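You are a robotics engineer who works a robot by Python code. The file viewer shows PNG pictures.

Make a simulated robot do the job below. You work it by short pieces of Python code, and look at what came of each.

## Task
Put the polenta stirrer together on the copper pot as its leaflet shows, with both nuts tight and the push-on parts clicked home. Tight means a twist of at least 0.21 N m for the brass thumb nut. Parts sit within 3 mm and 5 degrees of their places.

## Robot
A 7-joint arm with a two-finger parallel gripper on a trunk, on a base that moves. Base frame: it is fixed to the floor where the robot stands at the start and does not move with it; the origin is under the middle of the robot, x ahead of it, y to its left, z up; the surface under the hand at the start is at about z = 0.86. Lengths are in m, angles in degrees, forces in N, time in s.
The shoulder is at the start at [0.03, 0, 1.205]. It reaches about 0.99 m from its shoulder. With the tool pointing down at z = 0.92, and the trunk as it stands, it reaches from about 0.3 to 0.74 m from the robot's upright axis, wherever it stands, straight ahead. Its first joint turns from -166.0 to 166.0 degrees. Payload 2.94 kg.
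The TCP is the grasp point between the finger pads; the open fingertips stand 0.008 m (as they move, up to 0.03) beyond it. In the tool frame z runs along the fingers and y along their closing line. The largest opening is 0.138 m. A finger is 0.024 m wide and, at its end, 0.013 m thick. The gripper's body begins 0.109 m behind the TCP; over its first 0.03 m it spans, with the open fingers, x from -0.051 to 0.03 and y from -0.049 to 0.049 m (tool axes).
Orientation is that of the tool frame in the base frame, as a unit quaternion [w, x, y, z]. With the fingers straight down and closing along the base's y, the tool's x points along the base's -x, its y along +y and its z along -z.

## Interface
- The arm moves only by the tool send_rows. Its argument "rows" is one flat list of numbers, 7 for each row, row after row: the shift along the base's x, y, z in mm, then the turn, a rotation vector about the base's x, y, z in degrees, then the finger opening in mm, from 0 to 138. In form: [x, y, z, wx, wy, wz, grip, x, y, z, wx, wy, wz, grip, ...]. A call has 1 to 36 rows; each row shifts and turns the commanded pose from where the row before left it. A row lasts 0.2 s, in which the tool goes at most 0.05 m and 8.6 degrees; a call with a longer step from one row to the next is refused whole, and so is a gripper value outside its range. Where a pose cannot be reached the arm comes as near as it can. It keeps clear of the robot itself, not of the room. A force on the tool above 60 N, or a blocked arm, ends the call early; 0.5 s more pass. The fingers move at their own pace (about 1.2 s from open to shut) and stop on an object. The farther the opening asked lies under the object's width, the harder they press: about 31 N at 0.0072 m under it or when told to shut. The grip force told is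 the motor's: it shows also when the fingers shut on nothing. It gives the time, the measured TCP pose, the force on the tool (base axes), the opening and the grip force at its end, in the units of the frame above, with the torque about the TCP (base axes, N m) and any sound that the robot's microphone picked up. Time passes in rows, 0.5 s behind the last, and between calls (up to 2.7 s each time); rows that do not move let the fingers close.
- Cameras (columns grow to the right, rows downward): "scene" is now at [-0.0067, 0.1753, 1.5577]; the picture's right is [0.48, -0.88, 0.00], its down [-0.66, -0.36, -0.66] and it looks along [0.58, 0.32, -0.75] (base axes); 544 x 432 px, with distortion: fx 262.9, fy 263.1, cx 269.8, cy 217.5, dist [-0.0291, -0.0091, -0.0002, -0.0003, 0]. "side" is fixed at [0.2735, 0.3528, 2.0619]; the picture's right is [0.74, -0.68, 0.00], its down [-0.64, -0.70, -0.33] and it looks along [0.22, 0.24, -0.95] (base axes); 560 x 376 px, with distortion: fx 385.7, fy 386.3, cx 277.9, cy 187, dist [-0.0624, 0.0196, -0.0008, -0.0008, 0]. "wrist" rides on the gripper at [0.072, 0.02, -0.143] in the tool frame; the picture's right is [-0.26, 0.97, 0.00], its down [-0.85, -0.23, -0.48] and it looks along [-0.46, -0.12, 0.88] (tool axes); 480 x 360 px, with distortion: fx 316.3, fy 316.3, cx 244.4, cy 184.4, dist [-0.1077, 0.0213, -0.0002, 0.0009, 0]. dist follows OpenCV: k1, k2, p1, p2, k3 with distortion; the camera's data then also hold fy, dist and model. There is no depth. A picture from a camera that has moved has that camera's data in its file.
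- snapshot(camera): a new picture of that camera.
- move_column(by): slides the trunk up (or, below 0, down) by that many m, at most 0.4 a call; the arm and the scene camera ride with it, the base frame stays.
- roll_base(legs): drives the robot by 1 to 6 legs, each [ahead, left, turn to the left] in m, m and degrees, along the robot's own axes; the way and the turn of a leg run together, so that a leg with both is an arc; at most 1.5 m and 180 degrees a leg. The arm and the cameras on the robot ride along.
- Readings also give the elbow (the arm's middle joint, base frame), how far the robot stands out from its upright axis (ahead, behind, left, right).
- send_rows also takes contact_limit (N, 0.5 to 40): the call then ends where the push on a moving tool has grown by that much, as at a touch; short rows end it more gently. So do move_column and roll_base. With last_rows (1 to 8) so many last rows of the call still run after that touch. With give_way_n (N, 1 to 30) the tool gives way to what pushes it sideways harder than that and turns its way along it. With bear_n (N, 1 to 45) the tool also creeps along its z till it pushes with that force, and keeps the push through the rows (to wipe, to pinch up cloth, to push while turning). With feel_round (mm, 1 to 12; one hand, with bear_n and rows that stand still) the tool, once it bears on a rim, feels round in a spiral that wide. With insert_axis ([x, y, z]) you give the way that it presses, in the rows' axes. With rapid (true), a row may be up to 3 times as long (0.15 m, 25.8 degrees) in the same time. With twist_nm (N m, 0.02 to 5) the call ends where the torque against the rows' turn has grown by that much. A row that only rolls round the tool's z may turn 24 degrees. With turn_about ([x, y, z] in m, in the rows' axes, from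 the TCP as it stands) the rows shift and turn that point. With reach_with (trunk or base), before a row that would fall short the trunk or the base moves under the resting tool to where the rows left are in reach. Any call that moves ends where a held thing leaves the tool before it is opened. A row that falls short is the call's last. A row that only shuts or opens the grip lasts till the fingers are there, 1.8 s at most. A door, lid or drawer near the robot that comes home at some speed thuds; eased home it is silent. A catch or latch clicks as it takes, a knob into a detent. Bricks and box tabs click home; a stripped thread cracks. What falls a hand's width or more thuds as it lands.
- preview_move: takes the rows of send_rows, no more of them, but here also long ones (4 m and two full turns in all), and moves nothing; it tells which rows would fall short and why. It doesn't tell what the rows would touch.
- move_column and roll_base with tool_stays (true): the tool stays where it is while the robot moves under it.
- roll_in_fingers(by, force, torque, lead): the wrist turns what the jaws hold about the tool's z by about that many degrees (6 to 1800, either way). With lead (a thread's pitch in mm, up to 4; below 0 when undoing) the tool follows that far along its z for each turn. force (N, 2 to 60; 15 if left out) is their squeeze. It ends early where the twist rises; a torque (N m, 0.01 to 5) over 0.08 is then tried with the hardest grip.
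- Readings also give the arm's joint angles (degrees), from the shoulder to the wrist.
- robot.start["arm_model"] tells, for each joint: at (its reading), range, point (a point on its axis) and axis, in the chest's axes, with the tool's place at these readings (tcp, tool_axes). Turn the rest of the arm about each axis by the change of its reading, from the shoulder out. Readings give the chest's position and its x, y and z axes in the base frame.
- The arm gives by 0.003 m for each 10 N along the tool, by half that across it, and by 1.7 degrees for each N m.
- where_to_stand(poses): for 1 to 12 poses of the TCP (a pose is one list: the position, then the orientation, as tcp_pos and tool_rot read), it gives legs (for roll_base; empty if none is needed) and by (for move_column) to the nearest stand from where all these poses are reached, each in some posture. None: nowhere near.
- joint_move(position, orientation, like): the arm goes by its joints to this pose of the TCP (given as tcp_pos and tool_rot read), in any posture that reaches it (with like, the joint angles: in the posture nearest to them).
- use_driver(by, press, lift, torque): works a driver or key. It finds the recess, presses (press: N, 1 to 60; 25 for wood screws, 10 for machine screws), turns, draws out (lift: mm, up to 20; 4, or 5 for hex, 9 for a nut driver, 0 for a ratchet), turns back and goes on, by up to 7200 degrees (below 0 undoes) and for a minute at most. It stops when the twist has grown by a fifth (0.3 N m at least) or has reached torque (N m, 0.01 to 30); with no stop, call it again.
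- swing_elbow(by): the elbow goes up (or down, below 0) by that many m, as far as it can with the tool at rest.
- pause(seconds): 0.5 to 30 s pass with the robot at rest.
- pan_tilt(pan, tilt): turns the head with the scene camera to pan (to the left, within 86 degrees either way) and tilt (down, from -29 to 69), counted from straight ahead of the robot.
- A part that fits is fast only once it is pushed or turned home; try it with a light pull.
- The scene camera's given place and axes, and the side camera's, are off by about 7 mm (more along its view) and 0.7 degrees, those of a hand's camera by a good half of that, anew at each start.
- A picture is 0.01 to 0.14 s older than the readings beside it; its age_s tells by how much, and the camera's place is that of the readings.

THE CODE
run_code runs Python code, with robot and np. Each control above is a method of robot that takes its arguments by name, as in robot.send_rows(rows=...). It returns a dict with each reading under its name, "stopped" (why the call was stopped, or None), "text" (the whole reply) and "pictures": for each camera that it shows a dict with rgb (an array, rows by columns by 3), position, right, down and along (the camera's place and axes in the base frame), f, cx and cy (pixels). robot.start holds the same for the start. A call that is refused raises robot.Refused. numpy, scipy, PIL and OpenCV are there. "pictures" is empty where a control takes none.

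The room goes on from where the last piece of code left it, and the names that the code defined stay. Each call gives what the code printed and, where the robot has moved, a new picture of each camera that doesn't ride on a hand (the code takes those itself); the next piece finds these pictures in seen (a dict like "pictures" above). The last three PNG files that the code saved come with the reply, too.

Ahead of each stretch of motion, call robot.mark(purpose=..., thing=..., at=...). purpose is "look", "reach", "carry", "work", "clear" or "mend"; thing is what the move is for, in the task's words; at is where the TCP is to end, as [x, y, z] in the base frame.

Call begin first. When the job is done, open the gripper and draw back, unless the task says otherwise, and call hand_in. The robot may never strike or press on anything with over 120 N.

Request:
begin()

```text
The code runs in /workdir/runs/start0.
clock: 0.0
tcp_pos: [0.4141, 0.1244, 1.191]
tool_rot: [0.0, 0.0, 1.0, -0.001]
force: [0.1, -0.6, 1.0]
ft_torque: [0.01, -0.01, -0.02]
grip_width: 0.1381
gripper_force: 0.1
joint angles: [-14.9, 5.1, 3.3, 106.6, -0.3, 68.3, 18.3]
elbow: [0.0948, 0.0195, 1.5617]
trunk travel left (down, up): [-0.425, 0.029]
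robot x, y, heading: [0.0011, 0.0021, -0.0]
stands out: [0.465, 0.283, 0.287, 0.283]
chest position: [0.0011, 0.0001, 1.2057]
chest axes: [[1.0, 0.0, 0.0], [0.0, 1.0, 0.0], [0.0, 0.0, 1.0]]
head pan, tilt: [28.8, 48.6]
at 0 s; pictures: scene, side
```

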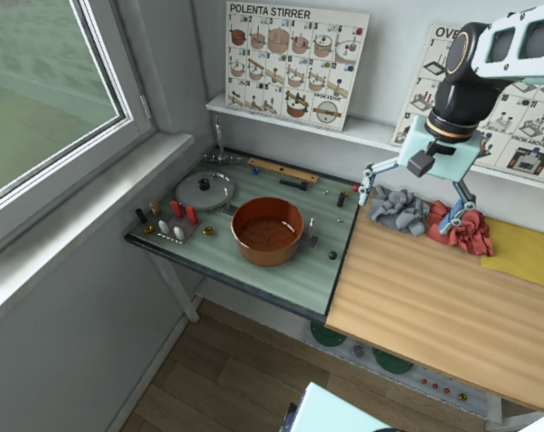

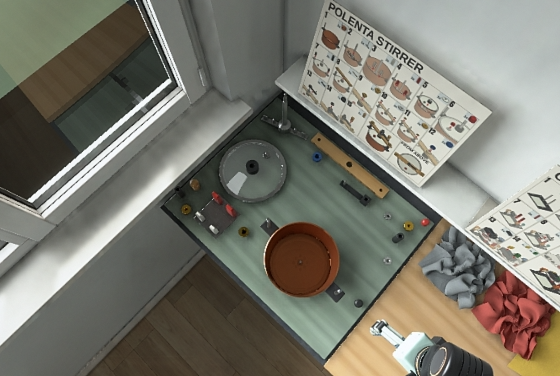

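```python
from PIL import Image
import cv2, os
print(robot.start.keys())
print(robot.start['arm_model'])
P=robot.start['pictures']
for k,v in P.items():
    print(k,{kk:vv for kk,vv in v.items() if kk!='rgb'})
def save(img,name,box=None,s=1):
    im=Image.fromarray(np.asarray(img).astype(np.uint8))
    if box: im=im.crop(box)
    if s!=1: im=im.resize((int(im.width*s),int(im.height*s)),Image.LANCZOS)
    im.save(name)
save(P['scene']['rgb'],'a.png',(215,0,380,140),7)
save(P['side']['rgb'],'b.png',(290,0,500,195),6)
save(P['side']['rgb'],'c.png',(150,80,450,370),4)
print(os.getcwd())
```

```text
dict_keys(['stopped', 'text', 'clock', 'tcp_pos', 'tool_rot', 'force', 'ft_torque', 'grip_width', 'gripper_force', 'joint angles', 'elbow', 'trunk travel left (down, up)', 'robot x, y, heading', 'stands out', 'chest position', 'chest axes', 'head pan, tilt', 'pictures', 'arm_model'])
{'at': [-14.89, 5.06, 3.27, 106.62, -0.31, 68.33, 18.26], 'range': [[-164.0, 164.0], [-84.0, 118.0], [-147.0, 147.0], [2.0, 147.0], [-164.0, 164.0], [-115.0, 115.0], [-172.0, 172.0]], 'point': [[0.03, 0.0, -0.14], [0.03, 0.0, 0.0], [0.0392, 0.0025, 0.1076], [0.0931, 0.0188, 0.3556], [0.204, 0.0552, 0.346], [0.414, 0.1245, 0.2581], [0.414, 0.1245, 0.1881]], 'axis': [[0.0, 0.0, -1.0], [-0.2569, 0.9664, 0.0], [0.0853, 0.0227, 0.9961], [-0.3115, 0.9502, 0.005], [0.8825, 0.2912, -0.3692], [-0.3134, 0.9496, 0.0], [0.0001, 0.0, -1.0]], 'slides': [False, False, False, False, False, False, False], 'tcp': [0.414, 0.1245, -0.0139], 'tool_axes': [[-1.0, 0.0, -0.0001], [0.0, 1.0, 0.0], [0.0001, 0.0, -1.0]]}
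scene {'position': array([-0.0067,  0.1753,  1.5577]), 'right': array([ 0.4817, -0.8763,  0.    ]), 'down': array([-0.6569, -0.3611, -0.6618]), 'along': array([ 0.58  ,  0.3188, -0.7497]), 'f': 262.9, 'cx': 269.8, 'cy': 217.5, 'fy': 263.1, 'dist': array([-0.0291, -0.0091, -0.0002, -0.0003,  0.    ]), 'model': 'radial', 'age_s': 0.018}
wrist {'position': array([0.3421, 0.1456, 1.3339]), 'right': array([ 0.2616,  0.9652, -0.002 ]), 'down': array([ 0.8487, -0.229 ,  0.4768]), 'along': array([ 0.4597, -0.1264, -0.879 ]), 'f': 316.3, 'cx': 244.4, 'cy': 184.4, 'fy': 316.3, 'dist': array([-0.1077,  0.0213, -0.0002,  0.0009,  0.    ]), 'model': 'radial', 'age_s': 0.025}
side {'position': array([0.2735, 0.3528, 2.0619]), 'right': array([ 0.737 , -0.6759,  0.    ]), 'down': array([-0.6391, -0.6969, -0.3254]), 'along': array([ 0.22  ,  0.2399, -0.9456]), 'f': 385.7, 'cx': 277.9, 'cy': 187.0, 'fy': 386.3, 'dist': array([-0.0624,  0.0196, -0.0008, -0.0008,  0.    ]), 'model': 'radial', 'age_s': 0.063}
/workdir/runs/start0
at 0 s; pictures: a.png, b.png, c.png
```

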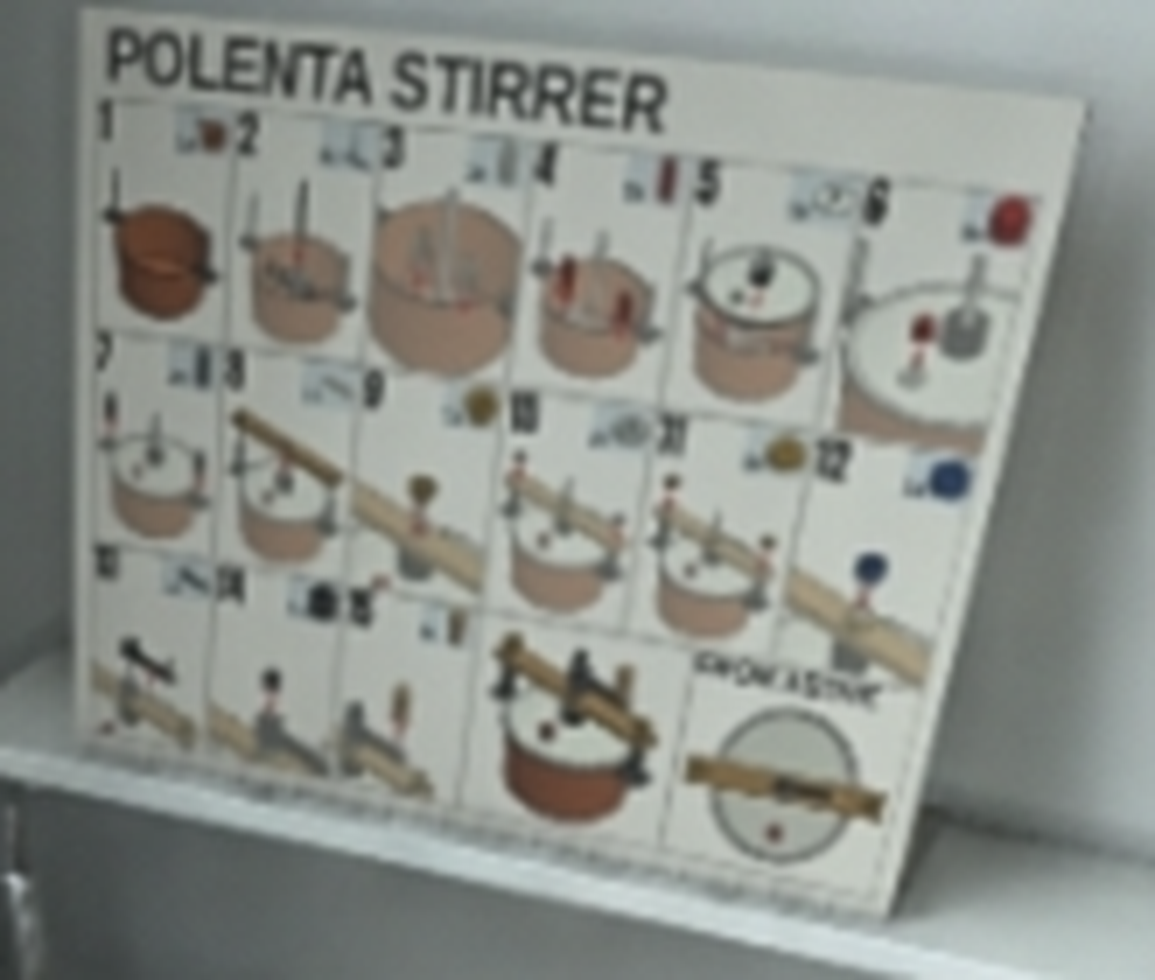

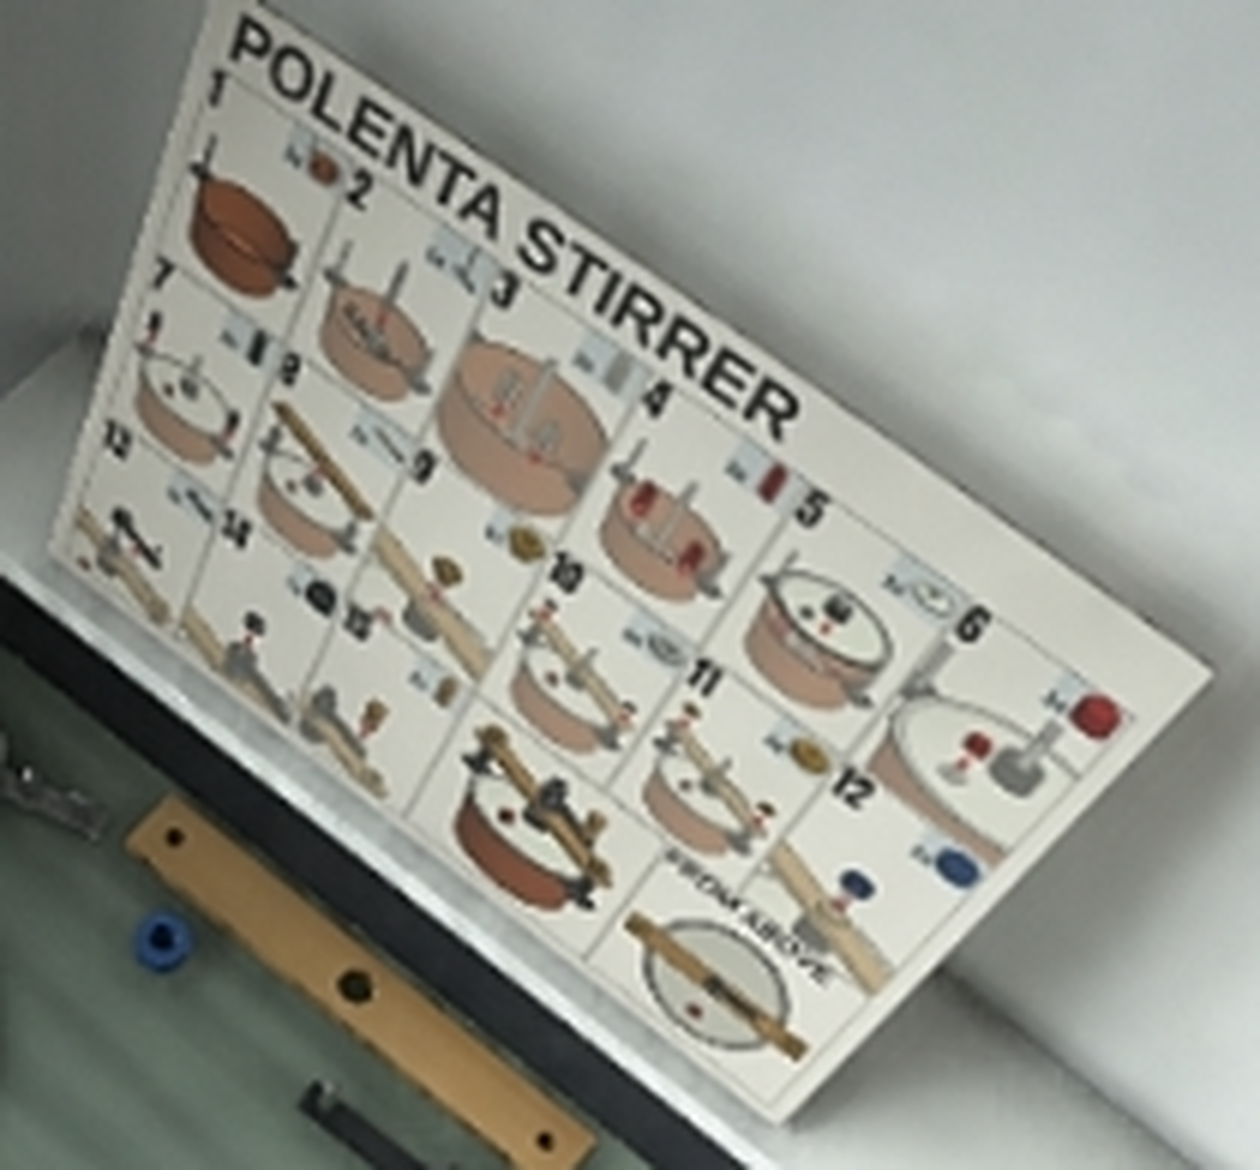

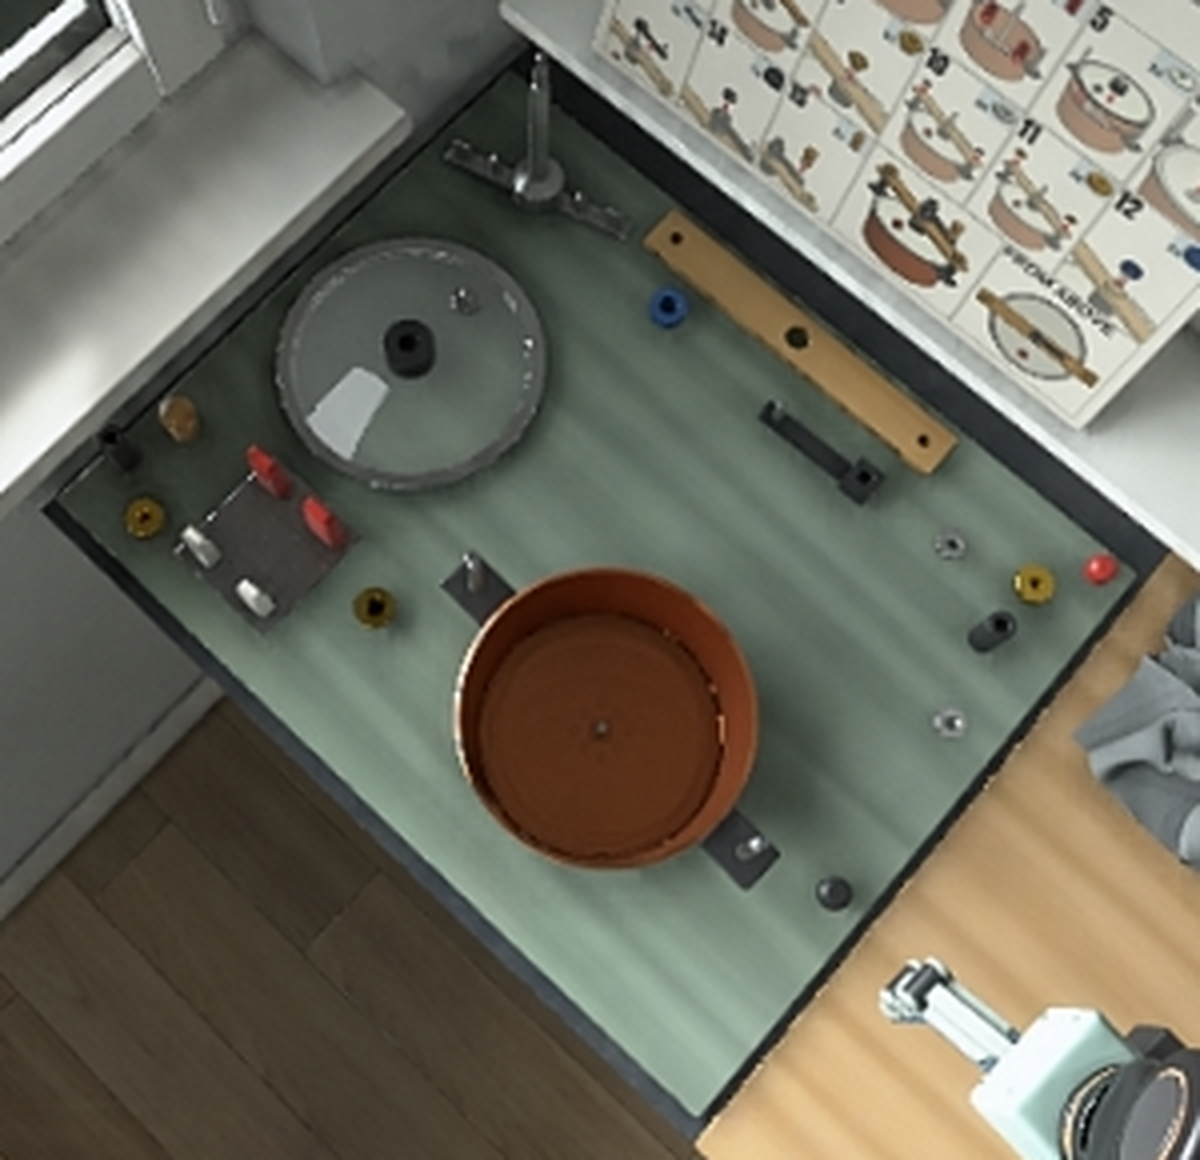

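```python
from scipy.spatial.transform import Rotation as Rot
def K_of(c): return np.array([[c['f'],0,c['cx']],[0,c.get('fy',c['f']),c['cy']],[0,0,1]])
def Rc_of(c):
    R=np.array([c['right'],c['down'],c['along']]).T
    u,s,vt=np.linalg.svd(R); return u@vt
def ray(c,uv):
    p=cv2.undistortPointsIter(np.array([[uv]],float),K_of(c),np.array(c['dist'],float),None,None,(cv2.TERM_CRITERIA_COUNT|cv2.TERM_CRITERIA_EPS,50,1e-9))[0,0]
    d=Rc_of(c)@np.array([p[0],p[1],1]); return d/np.linalg.norm(d)
def onz(c,uv,z):
    d=ray(c,uv); o=np.array(c['position']); return o+d*(z-o[2])/d[2]
def proj(c,X):
    X=np.atleast_2d(np.array(X,float)); Y=(X-np.array(c['position']))@Rc_of(c)
    p,_=cv2.projectPoints(Y,np.zeros(3),np.zeros(3),K_of(c),np.array(c['dist'],float)); return p[:,0,:]
def tri(obs):
    A=np.zeros((3,3));b=np.zeros(3)
    for c,uv in obs:
        d=ray(c,uv);M=np.eye(3)-np.outer(d,d);A+=M;b+=M@np.array(c['position'])
    X=np.linalg.solve(A,b)
    return X,[np.round(proj(c,X)[0]-np.array(uv),2) for c,uv in obs]
def snap(cam,n=1):
    ims=[]
    for i in range(n):
        r=robot.snapshot(camera=cam); c=r['pictures'][cam]; ims.append(c['rgb'].astype(float))
    c=dict(c); c['rgb']=np.clip(np.mean(ims,0),0,255); return c
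def crop(c,name,box,s,grid=10,gam=1.0,pts=None):
    img=c['rgb'] if isinstance(c,dict) else c
    img=255*(np.asarray(img,float)/255)**gam
    x0,y0,x1,y1=box
    im=cv2.resize(img[y0:y1,x0:x1].astype(np.float32),None,fx=s,fy=s,interpolation=cv2.INTER_CUBIC)
    im=np.ascontiguousarray(np.clip(im,0,255).astype(np.uint8))
    if grid:
        for x in range((x0//grid+1)*grid,x1,grid):
            X=int((x-x0+.5)*s); cv2.line(im,(X,0),(X,8),(255,255,0),1); cv2.putText(im,str(x),(X-12,20),0,0.4,(255,255,0),1)
        for y in range((y0//grid+1)*grid,y1,grid):
            Y=int((y-y0+.5)*s); cv2.line(im,(0,Y),(8,Y),(255,255,0),1); cv2.putText(im,str(y),(10,Y+4),0,0.4,(255,255,0),1)
    if pts is not None:
        for p in pts:
            cv2.circle(im,(int(round((p[0]-x0+.5)*s-.5)),int(round((p[1]-y0+.5)*s-.5))),1,(0,255,0),-1)
    if name: Image.fromarray(im).save(name)
    return im
r=robot.snapshot(camera='side'); print(r['text'])
S0=snap('side',8); C0=snap('scene',8); W0=snap('wrist',2)
crop(C0,'a.png',(115,100,375,330),5)
crop(S0,'b.png',(150,80,450,370),4)
crop(W0,'c.png',(0,0,480,360),2,grid=40)
```

```text
taken
at 0 s; pictures: a.png, b.png, c.png
```

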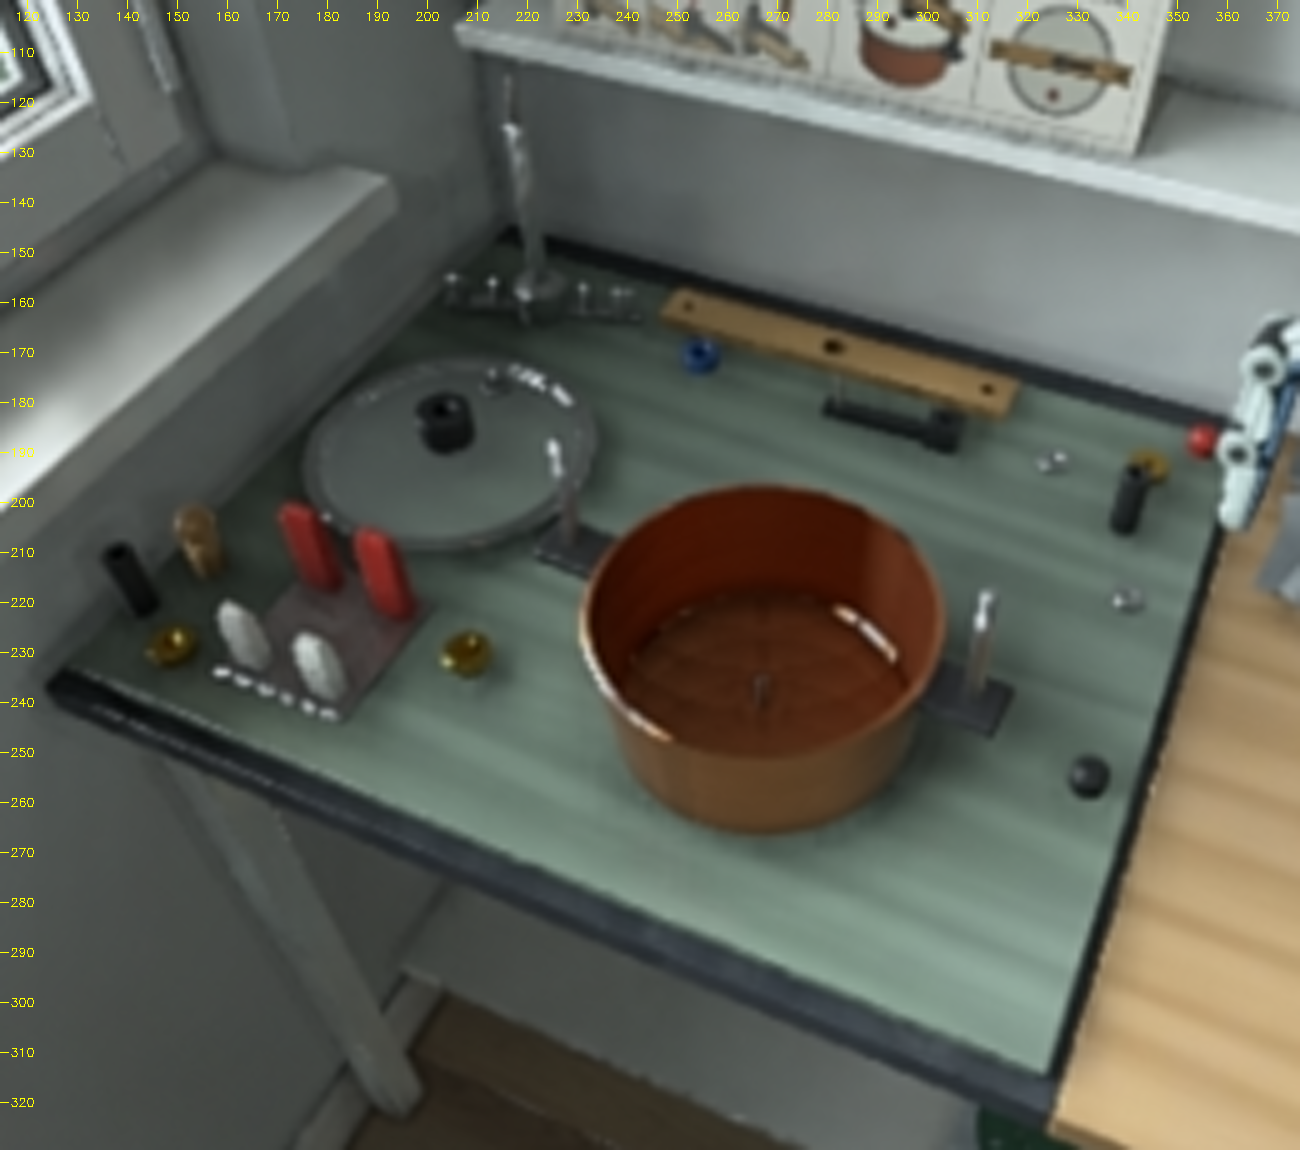

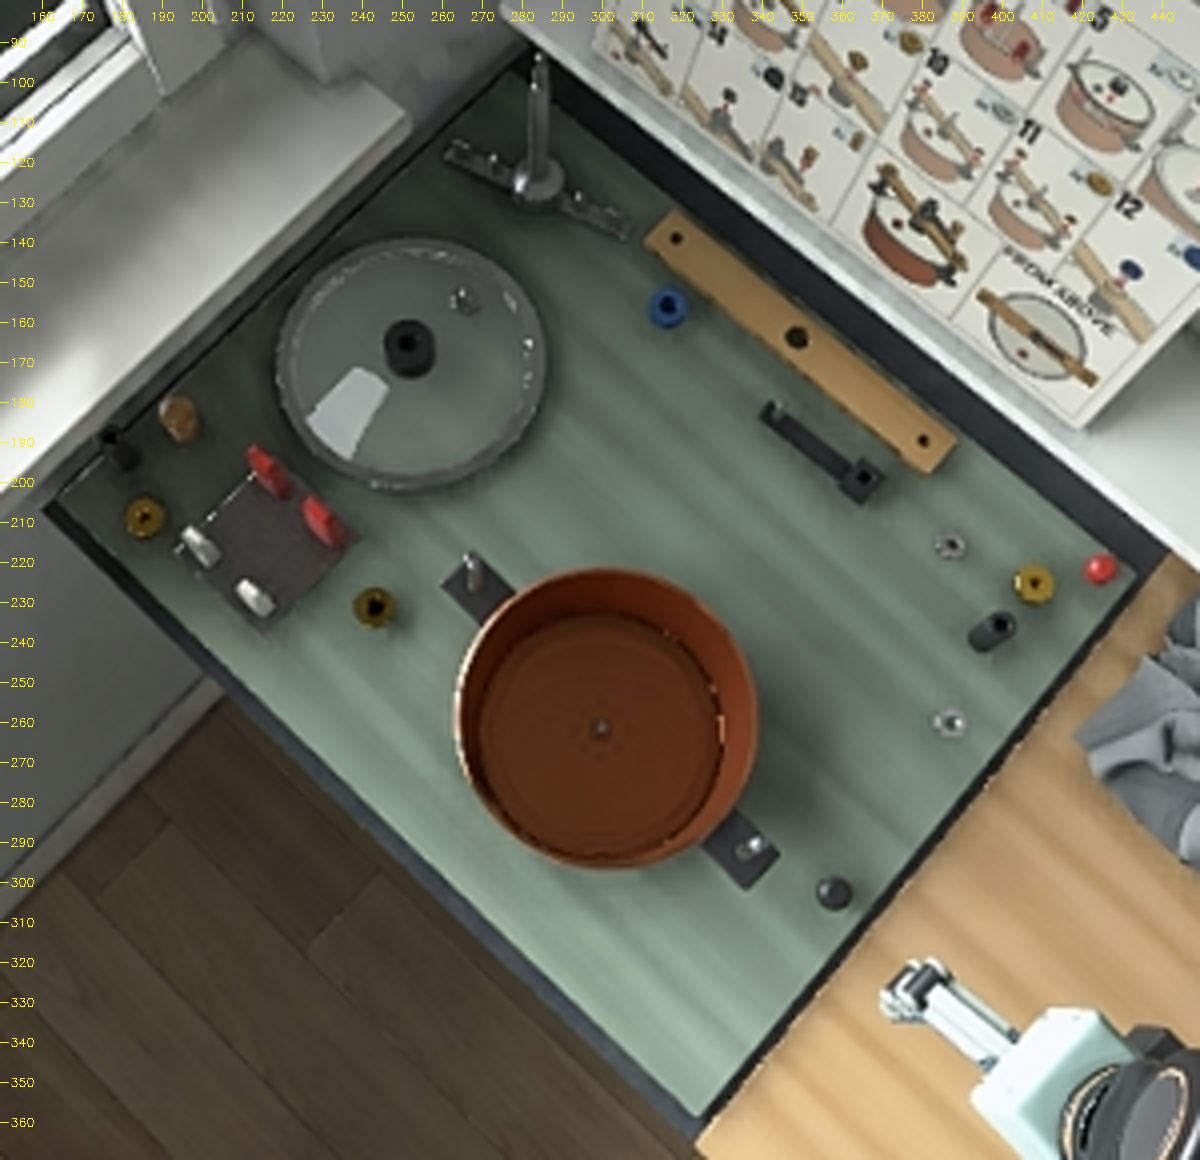

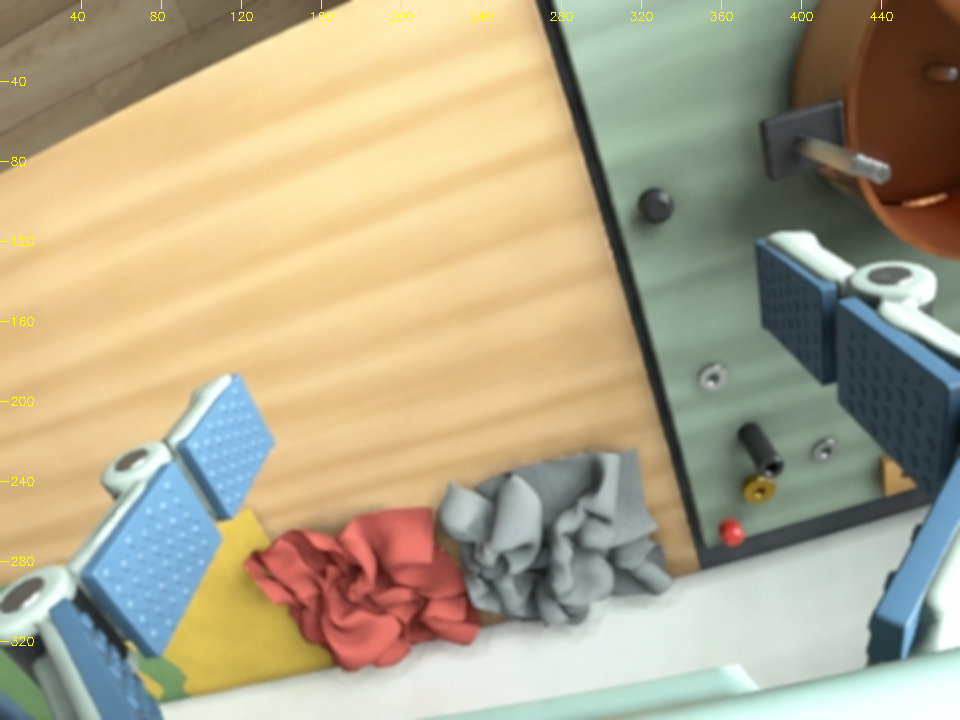

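```python
def sb(x,y): return (150+x/4-.5,80+y/4-.5)
def cb(x,y): return (115+x/5-.5,100+y/5-.5)
def wb(x,y): return (x/2-.5,y/2-.5)
pts={
'pin top':(sb(602,727),cb(761,678),wb(950,73)),
'postR top':(sb(755,845),cb(987,595),wb(882,171)),
'postL top':(sb(470,557),cb(553,443),None),
'blackcap':(sb(834,892),cb(1089,775),wb(656,205)),
'washer1':(sb(949,722),cb(1127,600),wb(713,377)),
'washer2':(sb(949,545),cb(1052,461),wb(824,449)),
'spacerR top':(sb(1001,624),cb(1135,470),wb(771,467)),
'nutR':(sb(1034,583),cb(1150,464),wb(759,490)),
'red':(sb(1100,568),cb(1203,440),wb(732,532)),
'bridge hR':(sb(923,440),cb(988,389),None),
'bridge hC':(sb(797,337),cb(833,346),None),
'bridge hL':(sb(676,238),cb(688,306),None),
'blue':(sb(668,304),cb(700,352),None),
'shaft top':(sb(540,55),cb(508,75),None),
'shaft hub':(sb(538,182),cb(538,285),None),
'lid knob':(sb(407,343),cb(444,406),None),
'vent':(sb(462,298),cb(497,378),None),
'bush':(sb(375,606),cb(466,650),None),
'nutL':(sb(144,517),cb(171,645),None),
'spacerL top':(sb(111,437),cb(118,552),None),
'handle top':(sb(176,410),cb(194,520),None),
'red1':(sb(260,458),cb(297,510),None),
'red2':(sb(317,508),cb(373,535),None),
'wh1':(sb(193,538),cb(232,608),None),
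'wh2':(sb(251,590),cb(310,640),None),
'crank hub':(sb(863,477),cb(942,418),None),
'mat FL':(sb(45,510),cb(48,685),None),
'mat FR':(sb(697,1140),cb(1055,1125),None),
'mat BL':(sb(530,45),cb(512,228),None),
'shelf corner':(sb(503,5),cb(457,28),None),
'sill corner':(sb(410,115),cb(390,180),None),
}
for k,(a,b,w) in pts.items():
    o=[(S0,a),(C0,b)]+([(W0,w)] if w else [])
    X,e=tri(o); print(k,np.round(X,4),e)
lf={'TL':((290+240/6,-1),(215+82/7,8/7)),'TR':((290+1213/6,672/6),(215+1088/7,100/7)),'BR':((290+778/6,1125/6),(215+888/7,918/7)),'BL':((290+50/6,550/6),(215+75/7,748/7))}
for k,(a,b) in lf.items():
    X,e=tri([(S0,a),(C0,b)]); print(k,np.round(X,4),e)
```

```text
pin top [0.4318 0.4292 0.9044] [array([-0.3 ,  0.34]), array([-0.48, -0.82]), array([-2.26,  0.52])]
postR top [0.4335 0.2977 1.0549] [array([0.63, 0.14]), array([-1.11, -1.24]), array([-3.75, -1.95])]
postL top [0.4277 0.5631 1.0434] [array([0.39, 0.07]), array([-0.38,  0.02])]
blackcap [0.4781 0.2267 0.8823] [array([-0.31,  0.  ]), array([-1.01, -1.09]), array([-3.39,  0.09])]
washer1 [0.6356 0.2535 0.8738] [array([-0.51, -0.09]), array([-0.7 , -1.31]), array([-3.44, -0.64])]
washer2 [0.7381 0.348  0.8769] [array([-0.37,  0.17]), array([-0.52, -0.83]), array([-2.18, -0.13])]
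spacerR top [0.7013 0.2809 0.9278] [array([-0.69,  0.1 ]), array([-0.6 , -0.73]), array([-2.56,  0.52])]
nutR [0.7609 0.2817 0.8861] [array([-0.51,  0.19]), array([-0.92, -1.03]), array([-3.06,  0.12])]
red [0.8103 0.2543 0.8826] [array([-0.72,  0.04]), array([-0.79, -0.9 ]), array([-2.94,  0.26])]
bridge hR [0.7898 0.4208 0.8761] [array([0.26, 0.1 ]), array([-0.22,  0.  ])]
bridge hC [0.7784 0.5539 0.8766] [array([0.12, 0.03]), array([-0.1,  0. ])]
bridge hL [0.7674 0.6871 0.8767] [array([-0.01, -0.  ]), array([ 0.01, -0.  ])]
blue [0.721  0.6482 0.8742] [array([0.2 , 0.05]), array([-0.16,  0.01])]
shaft top [0.7143 0.8022 1.0805] [array([0.54, 0.1 ]), array([-0.44,  0.01])]
shaft hub [0.7093 0.7983 0.8967] [array([-0.19, -0.03]), array([ 0.16, -0.01])]
lid knob [0.5277 0.7531 0.918 ] [array([0.63, 0.09]), array([-0.56,  0.03])]
vent [0.5934 0.7597 0.8945] [array([0.99, 0.16]), array([-0.85,  0.04])]
bush [0.371  0.6179 0.8812] [array([0.24, 0.03]), array([-0.23,  0.02])]
nutL [0.2821 0.7995 0.8743] [array([ 0.16, -0.  ]), array([-0.16,  0.02])]
spacerL top [0.3035 0.851  0.9192] [array([ 0.45, -0.01]), array([-0.44,  0.06])]
handle top [0.356  0.8382 0.9091] [array([0.44, 0.01]), array([-0.42,  0.05])]
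red1 [0.3768 0.7497 0.9433] [array([0.45, 0.03]), array([-0.44,  0.04])]
red2 [0.3833 0.69   0.9435] [array([0.43, 0.04]), array([-0.41,  0.04])]
wh1 [0.3    0.7404 0.9273] [array([0.53, 0.01]), array([-0.54,  0.07])]
wh2 [0.3065 0.6809 0.9236] [array([0.26, 0.01]), array([-0.26,  0.03])]
crank hub [0.7246 0.4324 0.8905] [array([-0.03, -0.01]), array([ 0.02, -0.  ])]
mat FL [0.2254 0.868  0.8517] [array([ 0.05, -0.  ]), array([-0.05,  0.01])]
mat FR [0.2861 0.165  0.8341] [array([0.37, 0.21]), array([-0.45, -0.05])]
mat BL [0.8183 0.9195 0.8519] [array([0.94, 0.17]), array([-0.74,  0.02])]
shelf corner [0.7089 0.8379 1.1109] [array([0.21, 0.03]), array([-0.17,  0.  ])]
sill corner [0.6299 0.8591 1.0211] [array([0.04, 0.  ]), array([-0.03,  0.  ])]
TL [0.7992 0.7617 1.4119] [array([-1.2 , -0.23]), array([0.9, 0. ])]
TR [0.839  0.3472 1.411 ] [array([0.73, 0.29]), array([-0.59,  0.09])]
BR [0.7666 0.3398 1.1154] [array([0.43, 0.19]), array([-0.38,  0.01])]
BL [0.7333 0.7665 1.11  ] [array([0.26, 0.05]), array([-0.21,  0.  ])]
at 0 s; pictures: none, as the robot has not moved
```

```python
TA=np.radians(4.85); U=np.array([np.cos(TA),np.sin(TA),0]); V=np.array([-np.sin(TA),np.cos(TA),0]); Z=np.array([0,0,1.])
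def uv(X): X=np.array(X); return np.array([X@U,X@V,X[2]])
def xy(u,v,z): return u*U+v*V+z*Z
for p in [(330,340),(395,368),(193,321),(305,338),(490,420),(200,292),(120,425)]:
    print(p,[np.round(uv(onz(C0,p,z)),3) for z in (0,0.1,0.2)])
crop(C0,'a.png',(0,0,544,432),2.5,grid=40,gam=0.7)
crop(S0,'b.png',(0,0,560,376),2.5,grid=40,gam=0.7)
# rectified leaflet
def rect(c,TL,TR,BL,W=1300,H=950):
    gx,gy=np.meshgrid(np.linspace(-.02,1.02,W),np.linspace(-.02,1.02,H))
    X=TL+gx[...,None]*(TR-TL)+gy[...,None]*(BL-TL)
    p=proj(c,X.reshape(-1,3)).reshape(H,W,2).astype(np.float32)
    return np.clip(cv2.remap(c['rgb'].astype(np.float32),p[...,0],p[...,1],cv2.INTER_CUBIC),0,255).astype(np.uint8)
Image.fromarray(rect(S0,np.array([0.8015,0.7700,1.4119]),np.array([0.839,0.3472,1.411]),np.array([0.7333,0.7665,1.11]))).save('c.png')
```

```text
(330, 340) [array([0.561, 0.05 , 0.   ]), array([0.526, 0.058, 0.1  ]), array([0.49 , 0.066, 0.2  ])]
(395, 368) [array([ 0.559, -0.309,  0.   ]), array([ 0.524, -0.278,  0.1  ]), array([ 0.489, -0.247,  0.2  ])]
(193, 321) [array([0.337, 0.817, 0.   ]), array([0.316, 0.776, 0.1  ]), array([0.295, 0.735, 0.2  ])]
(305, 338) [array([0.515, 0.182, 0.   ]), array([0.483, 0.182, 0.1  ]), array([0.45 , 0.181, 0.2  ])]
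(490, 420) [array([ 0.495, -0.787, -0.   ]), array([ 0.464, -0.726,  0.1  ]), array([ 0.433, -0.664,  0.2  ])]
(200, 292) [array([0.509, 0.882, 0.   ]), array([0.477, 0.837, 0.1  ]), array([0.445, 0.792, 0.2  ])]
(120, 425) [array([-0.231,  0.85 ,  0.   ]), array([-0.216,  0.807,  0.1  ]), array([-0.2  ,  0.764,  0.2  ])]
at 0 s; pictures: a.png, b.png, c.png
```

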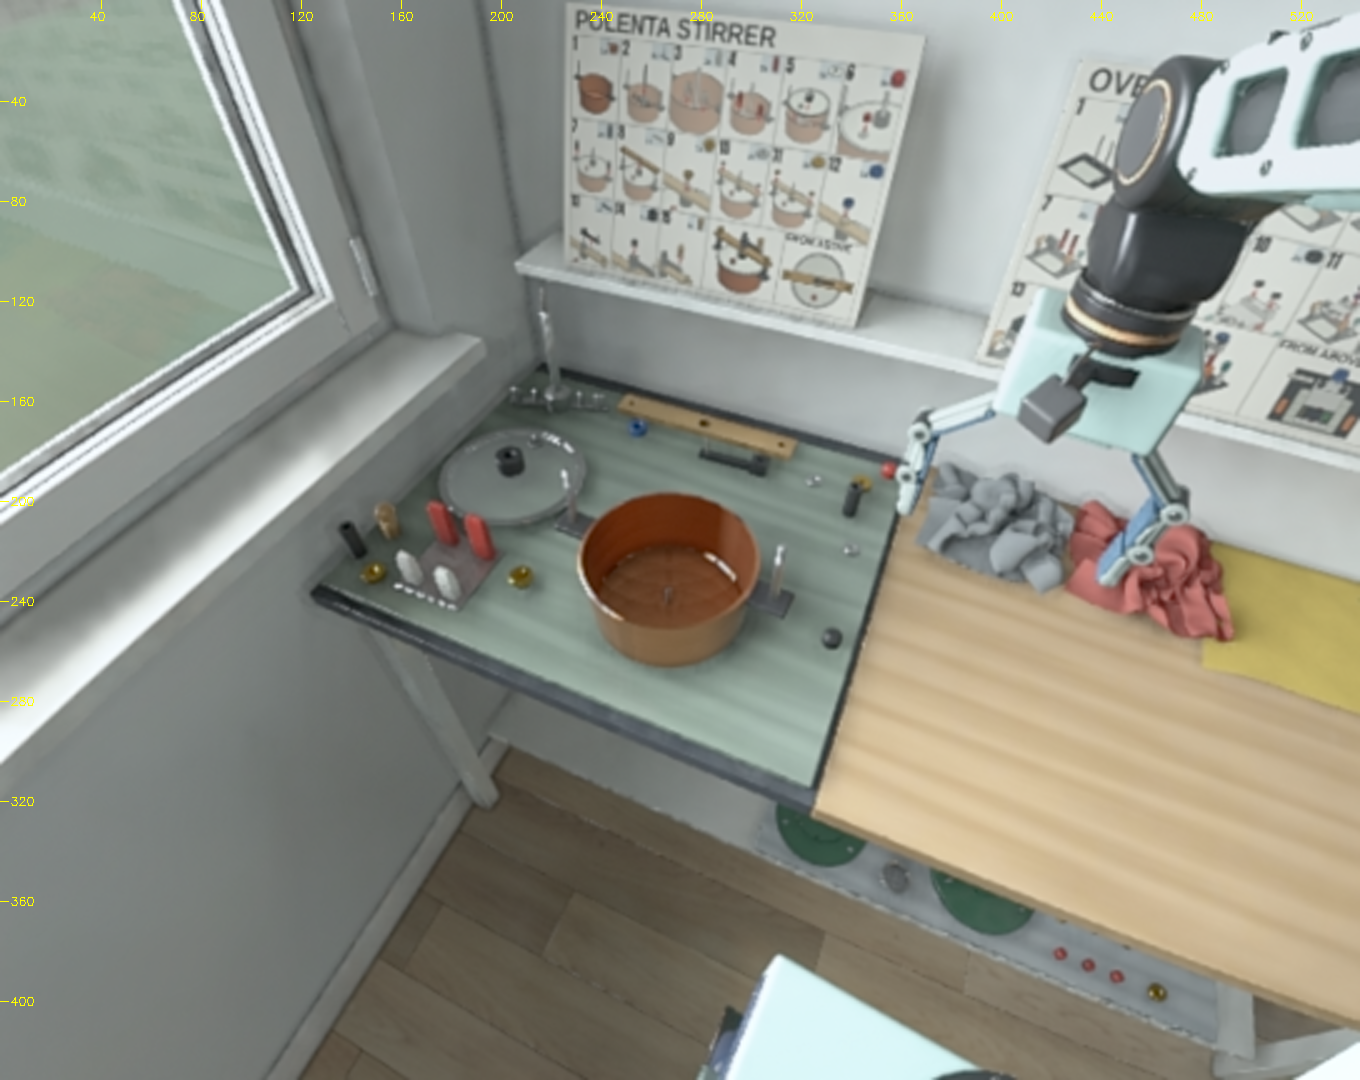

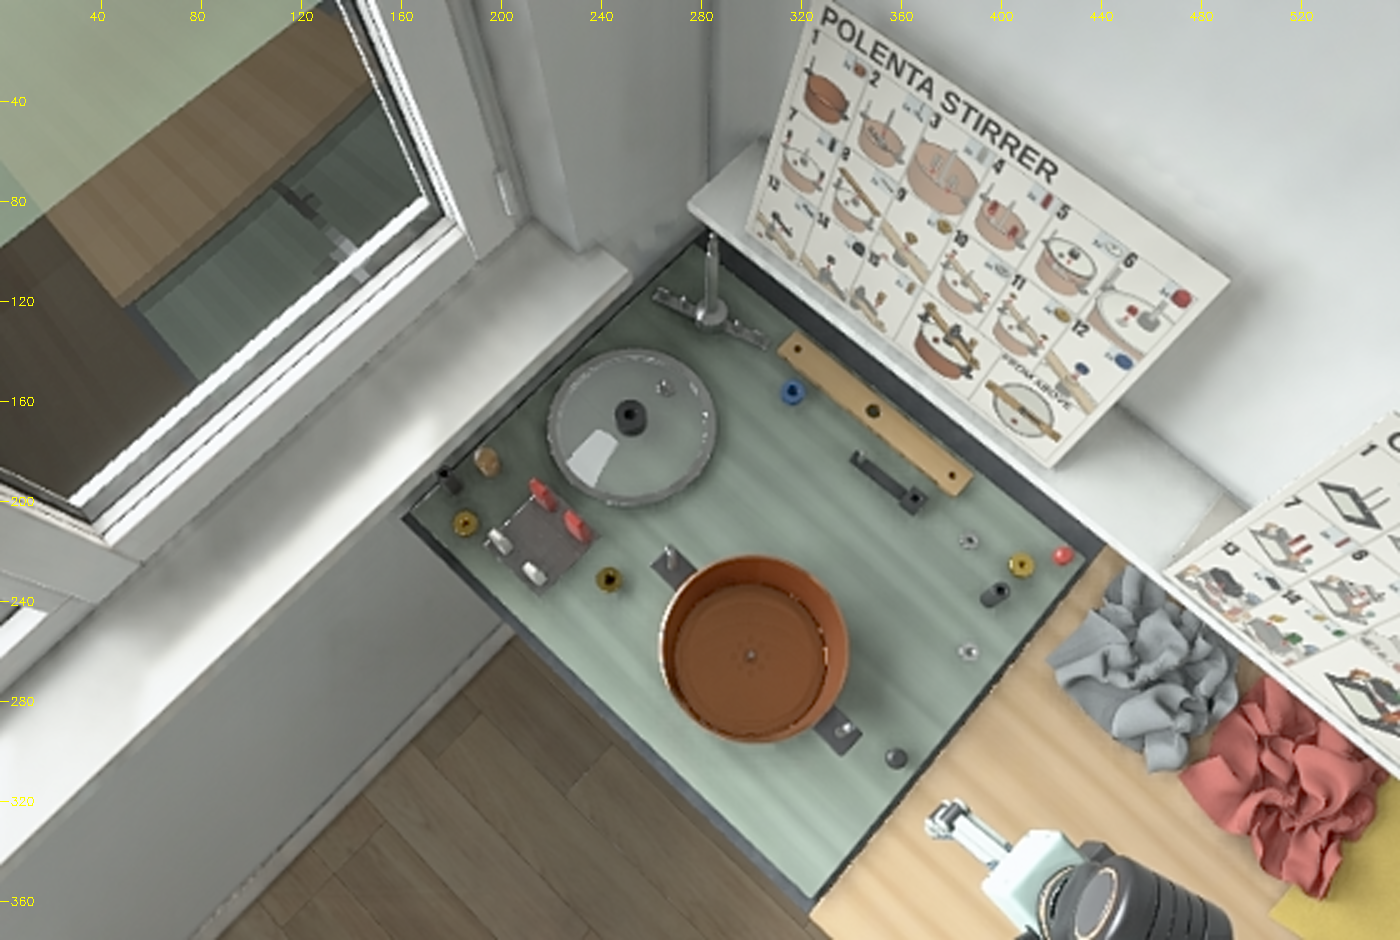

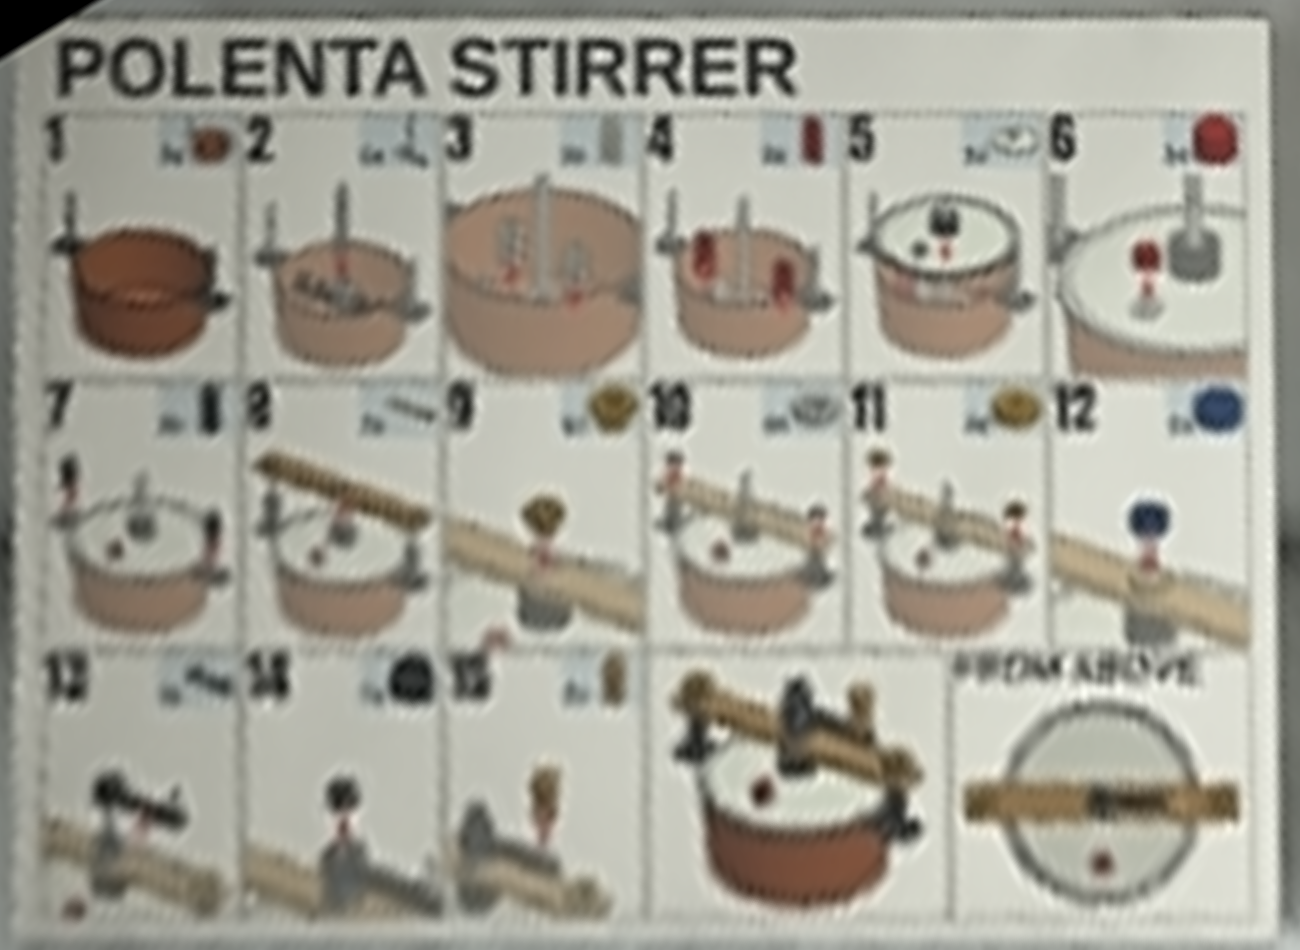

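```python
LOG=[]
def show(r,keys=('clock','tcp_pos','tool_rot','force','ft_torque','grip_width','gripper_force','joint angles','stopped')):
    print(r['text'])
robot.mark(purpose='reach',thing='stand in front of the copper pot',at=[0.414,0.555,1.191])
r=robot.roll_base(legs=[[0.0,0.43,0.0]]); show(r)
robot.mark(purpose='look',thing='parts of the polenta stirrer',at=[0.414,0.555,1.191])
r=robot.pan_tilt(pan=-6,tilt=48); show(r)
last=r
C1=snap('scene',6); W1=snap('wrist',4); S1=snap('side',4)
crop(W1,'a.png',(0,0,480,360),3,grid=20)
crop(C1,'b.png',(100,0,444,340),4,grid=20,gam=0.8)
```

```text
clock: 4.1
tcp_pos: [0.4147, 0.5512, 1.1914]
tool_rot: [-0.001, 0.001, 1.0, 0.0]
force: [0.1, 0.2, 0.1]
ft_torque: [-0.01, 0.02, -0.02]
grip_width: 0.1381
gripper_force: 0.0
joint angles: [-14.9, 5.1, 3.3, 106.6, -0.4, 68.3, 18.3]
elbow: [0.0955, 0.444, 1.559]
trunk travel left (down, up): [-0.425, 0.029]
robot x, y, heading: [0.0029, 0.4261, -0.1]
stands out: [0.465, 0.283, 0.287, 0.283]
chest position: [0.0001, 0.4268, 1.2047]
chest axes: [[1.0, -0.0031, 0.0], [0.0031, 1.0, -0.0002], [0.0, 0.0002, 1.0]]
head pan, tilt: [28.8, 48.6]
clock: 5.5
tcp_pos: [0.415, 0.5508, 1.1897]
tool_rot: [-0.001, 0.001, 1.0, 0.001]
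force: [0.2, -0.7, 0.1]
ft_torque: [-0.03, 0.01, 0.0]
grip_width: 0.1381
gripper_force: 0.1
joint angles: [-14.9, 5.1, 3.3, 106.6, -0.3, 68.3, 18.3]
elbow: [0.0955, 0.444, 1.559]
trunk travel left (down, up): [-0.425, 0.029]
robot x, y, heading: [0.0029, 0.4257, -0.1]
stands out: [0.465, 0.283, 0.283, 0.283]
chest position: [0.0006, 0.4274, 1.2043]
chest axes: [[1.0, -0.0031, 0.0], [0.0031, 1.0, 0.0], [0.0, 0.0, 1.0]]
head pan, tilt: [-6.1, 48.0]
at 5 s; pictures: scene, side, a.png, b.png
```

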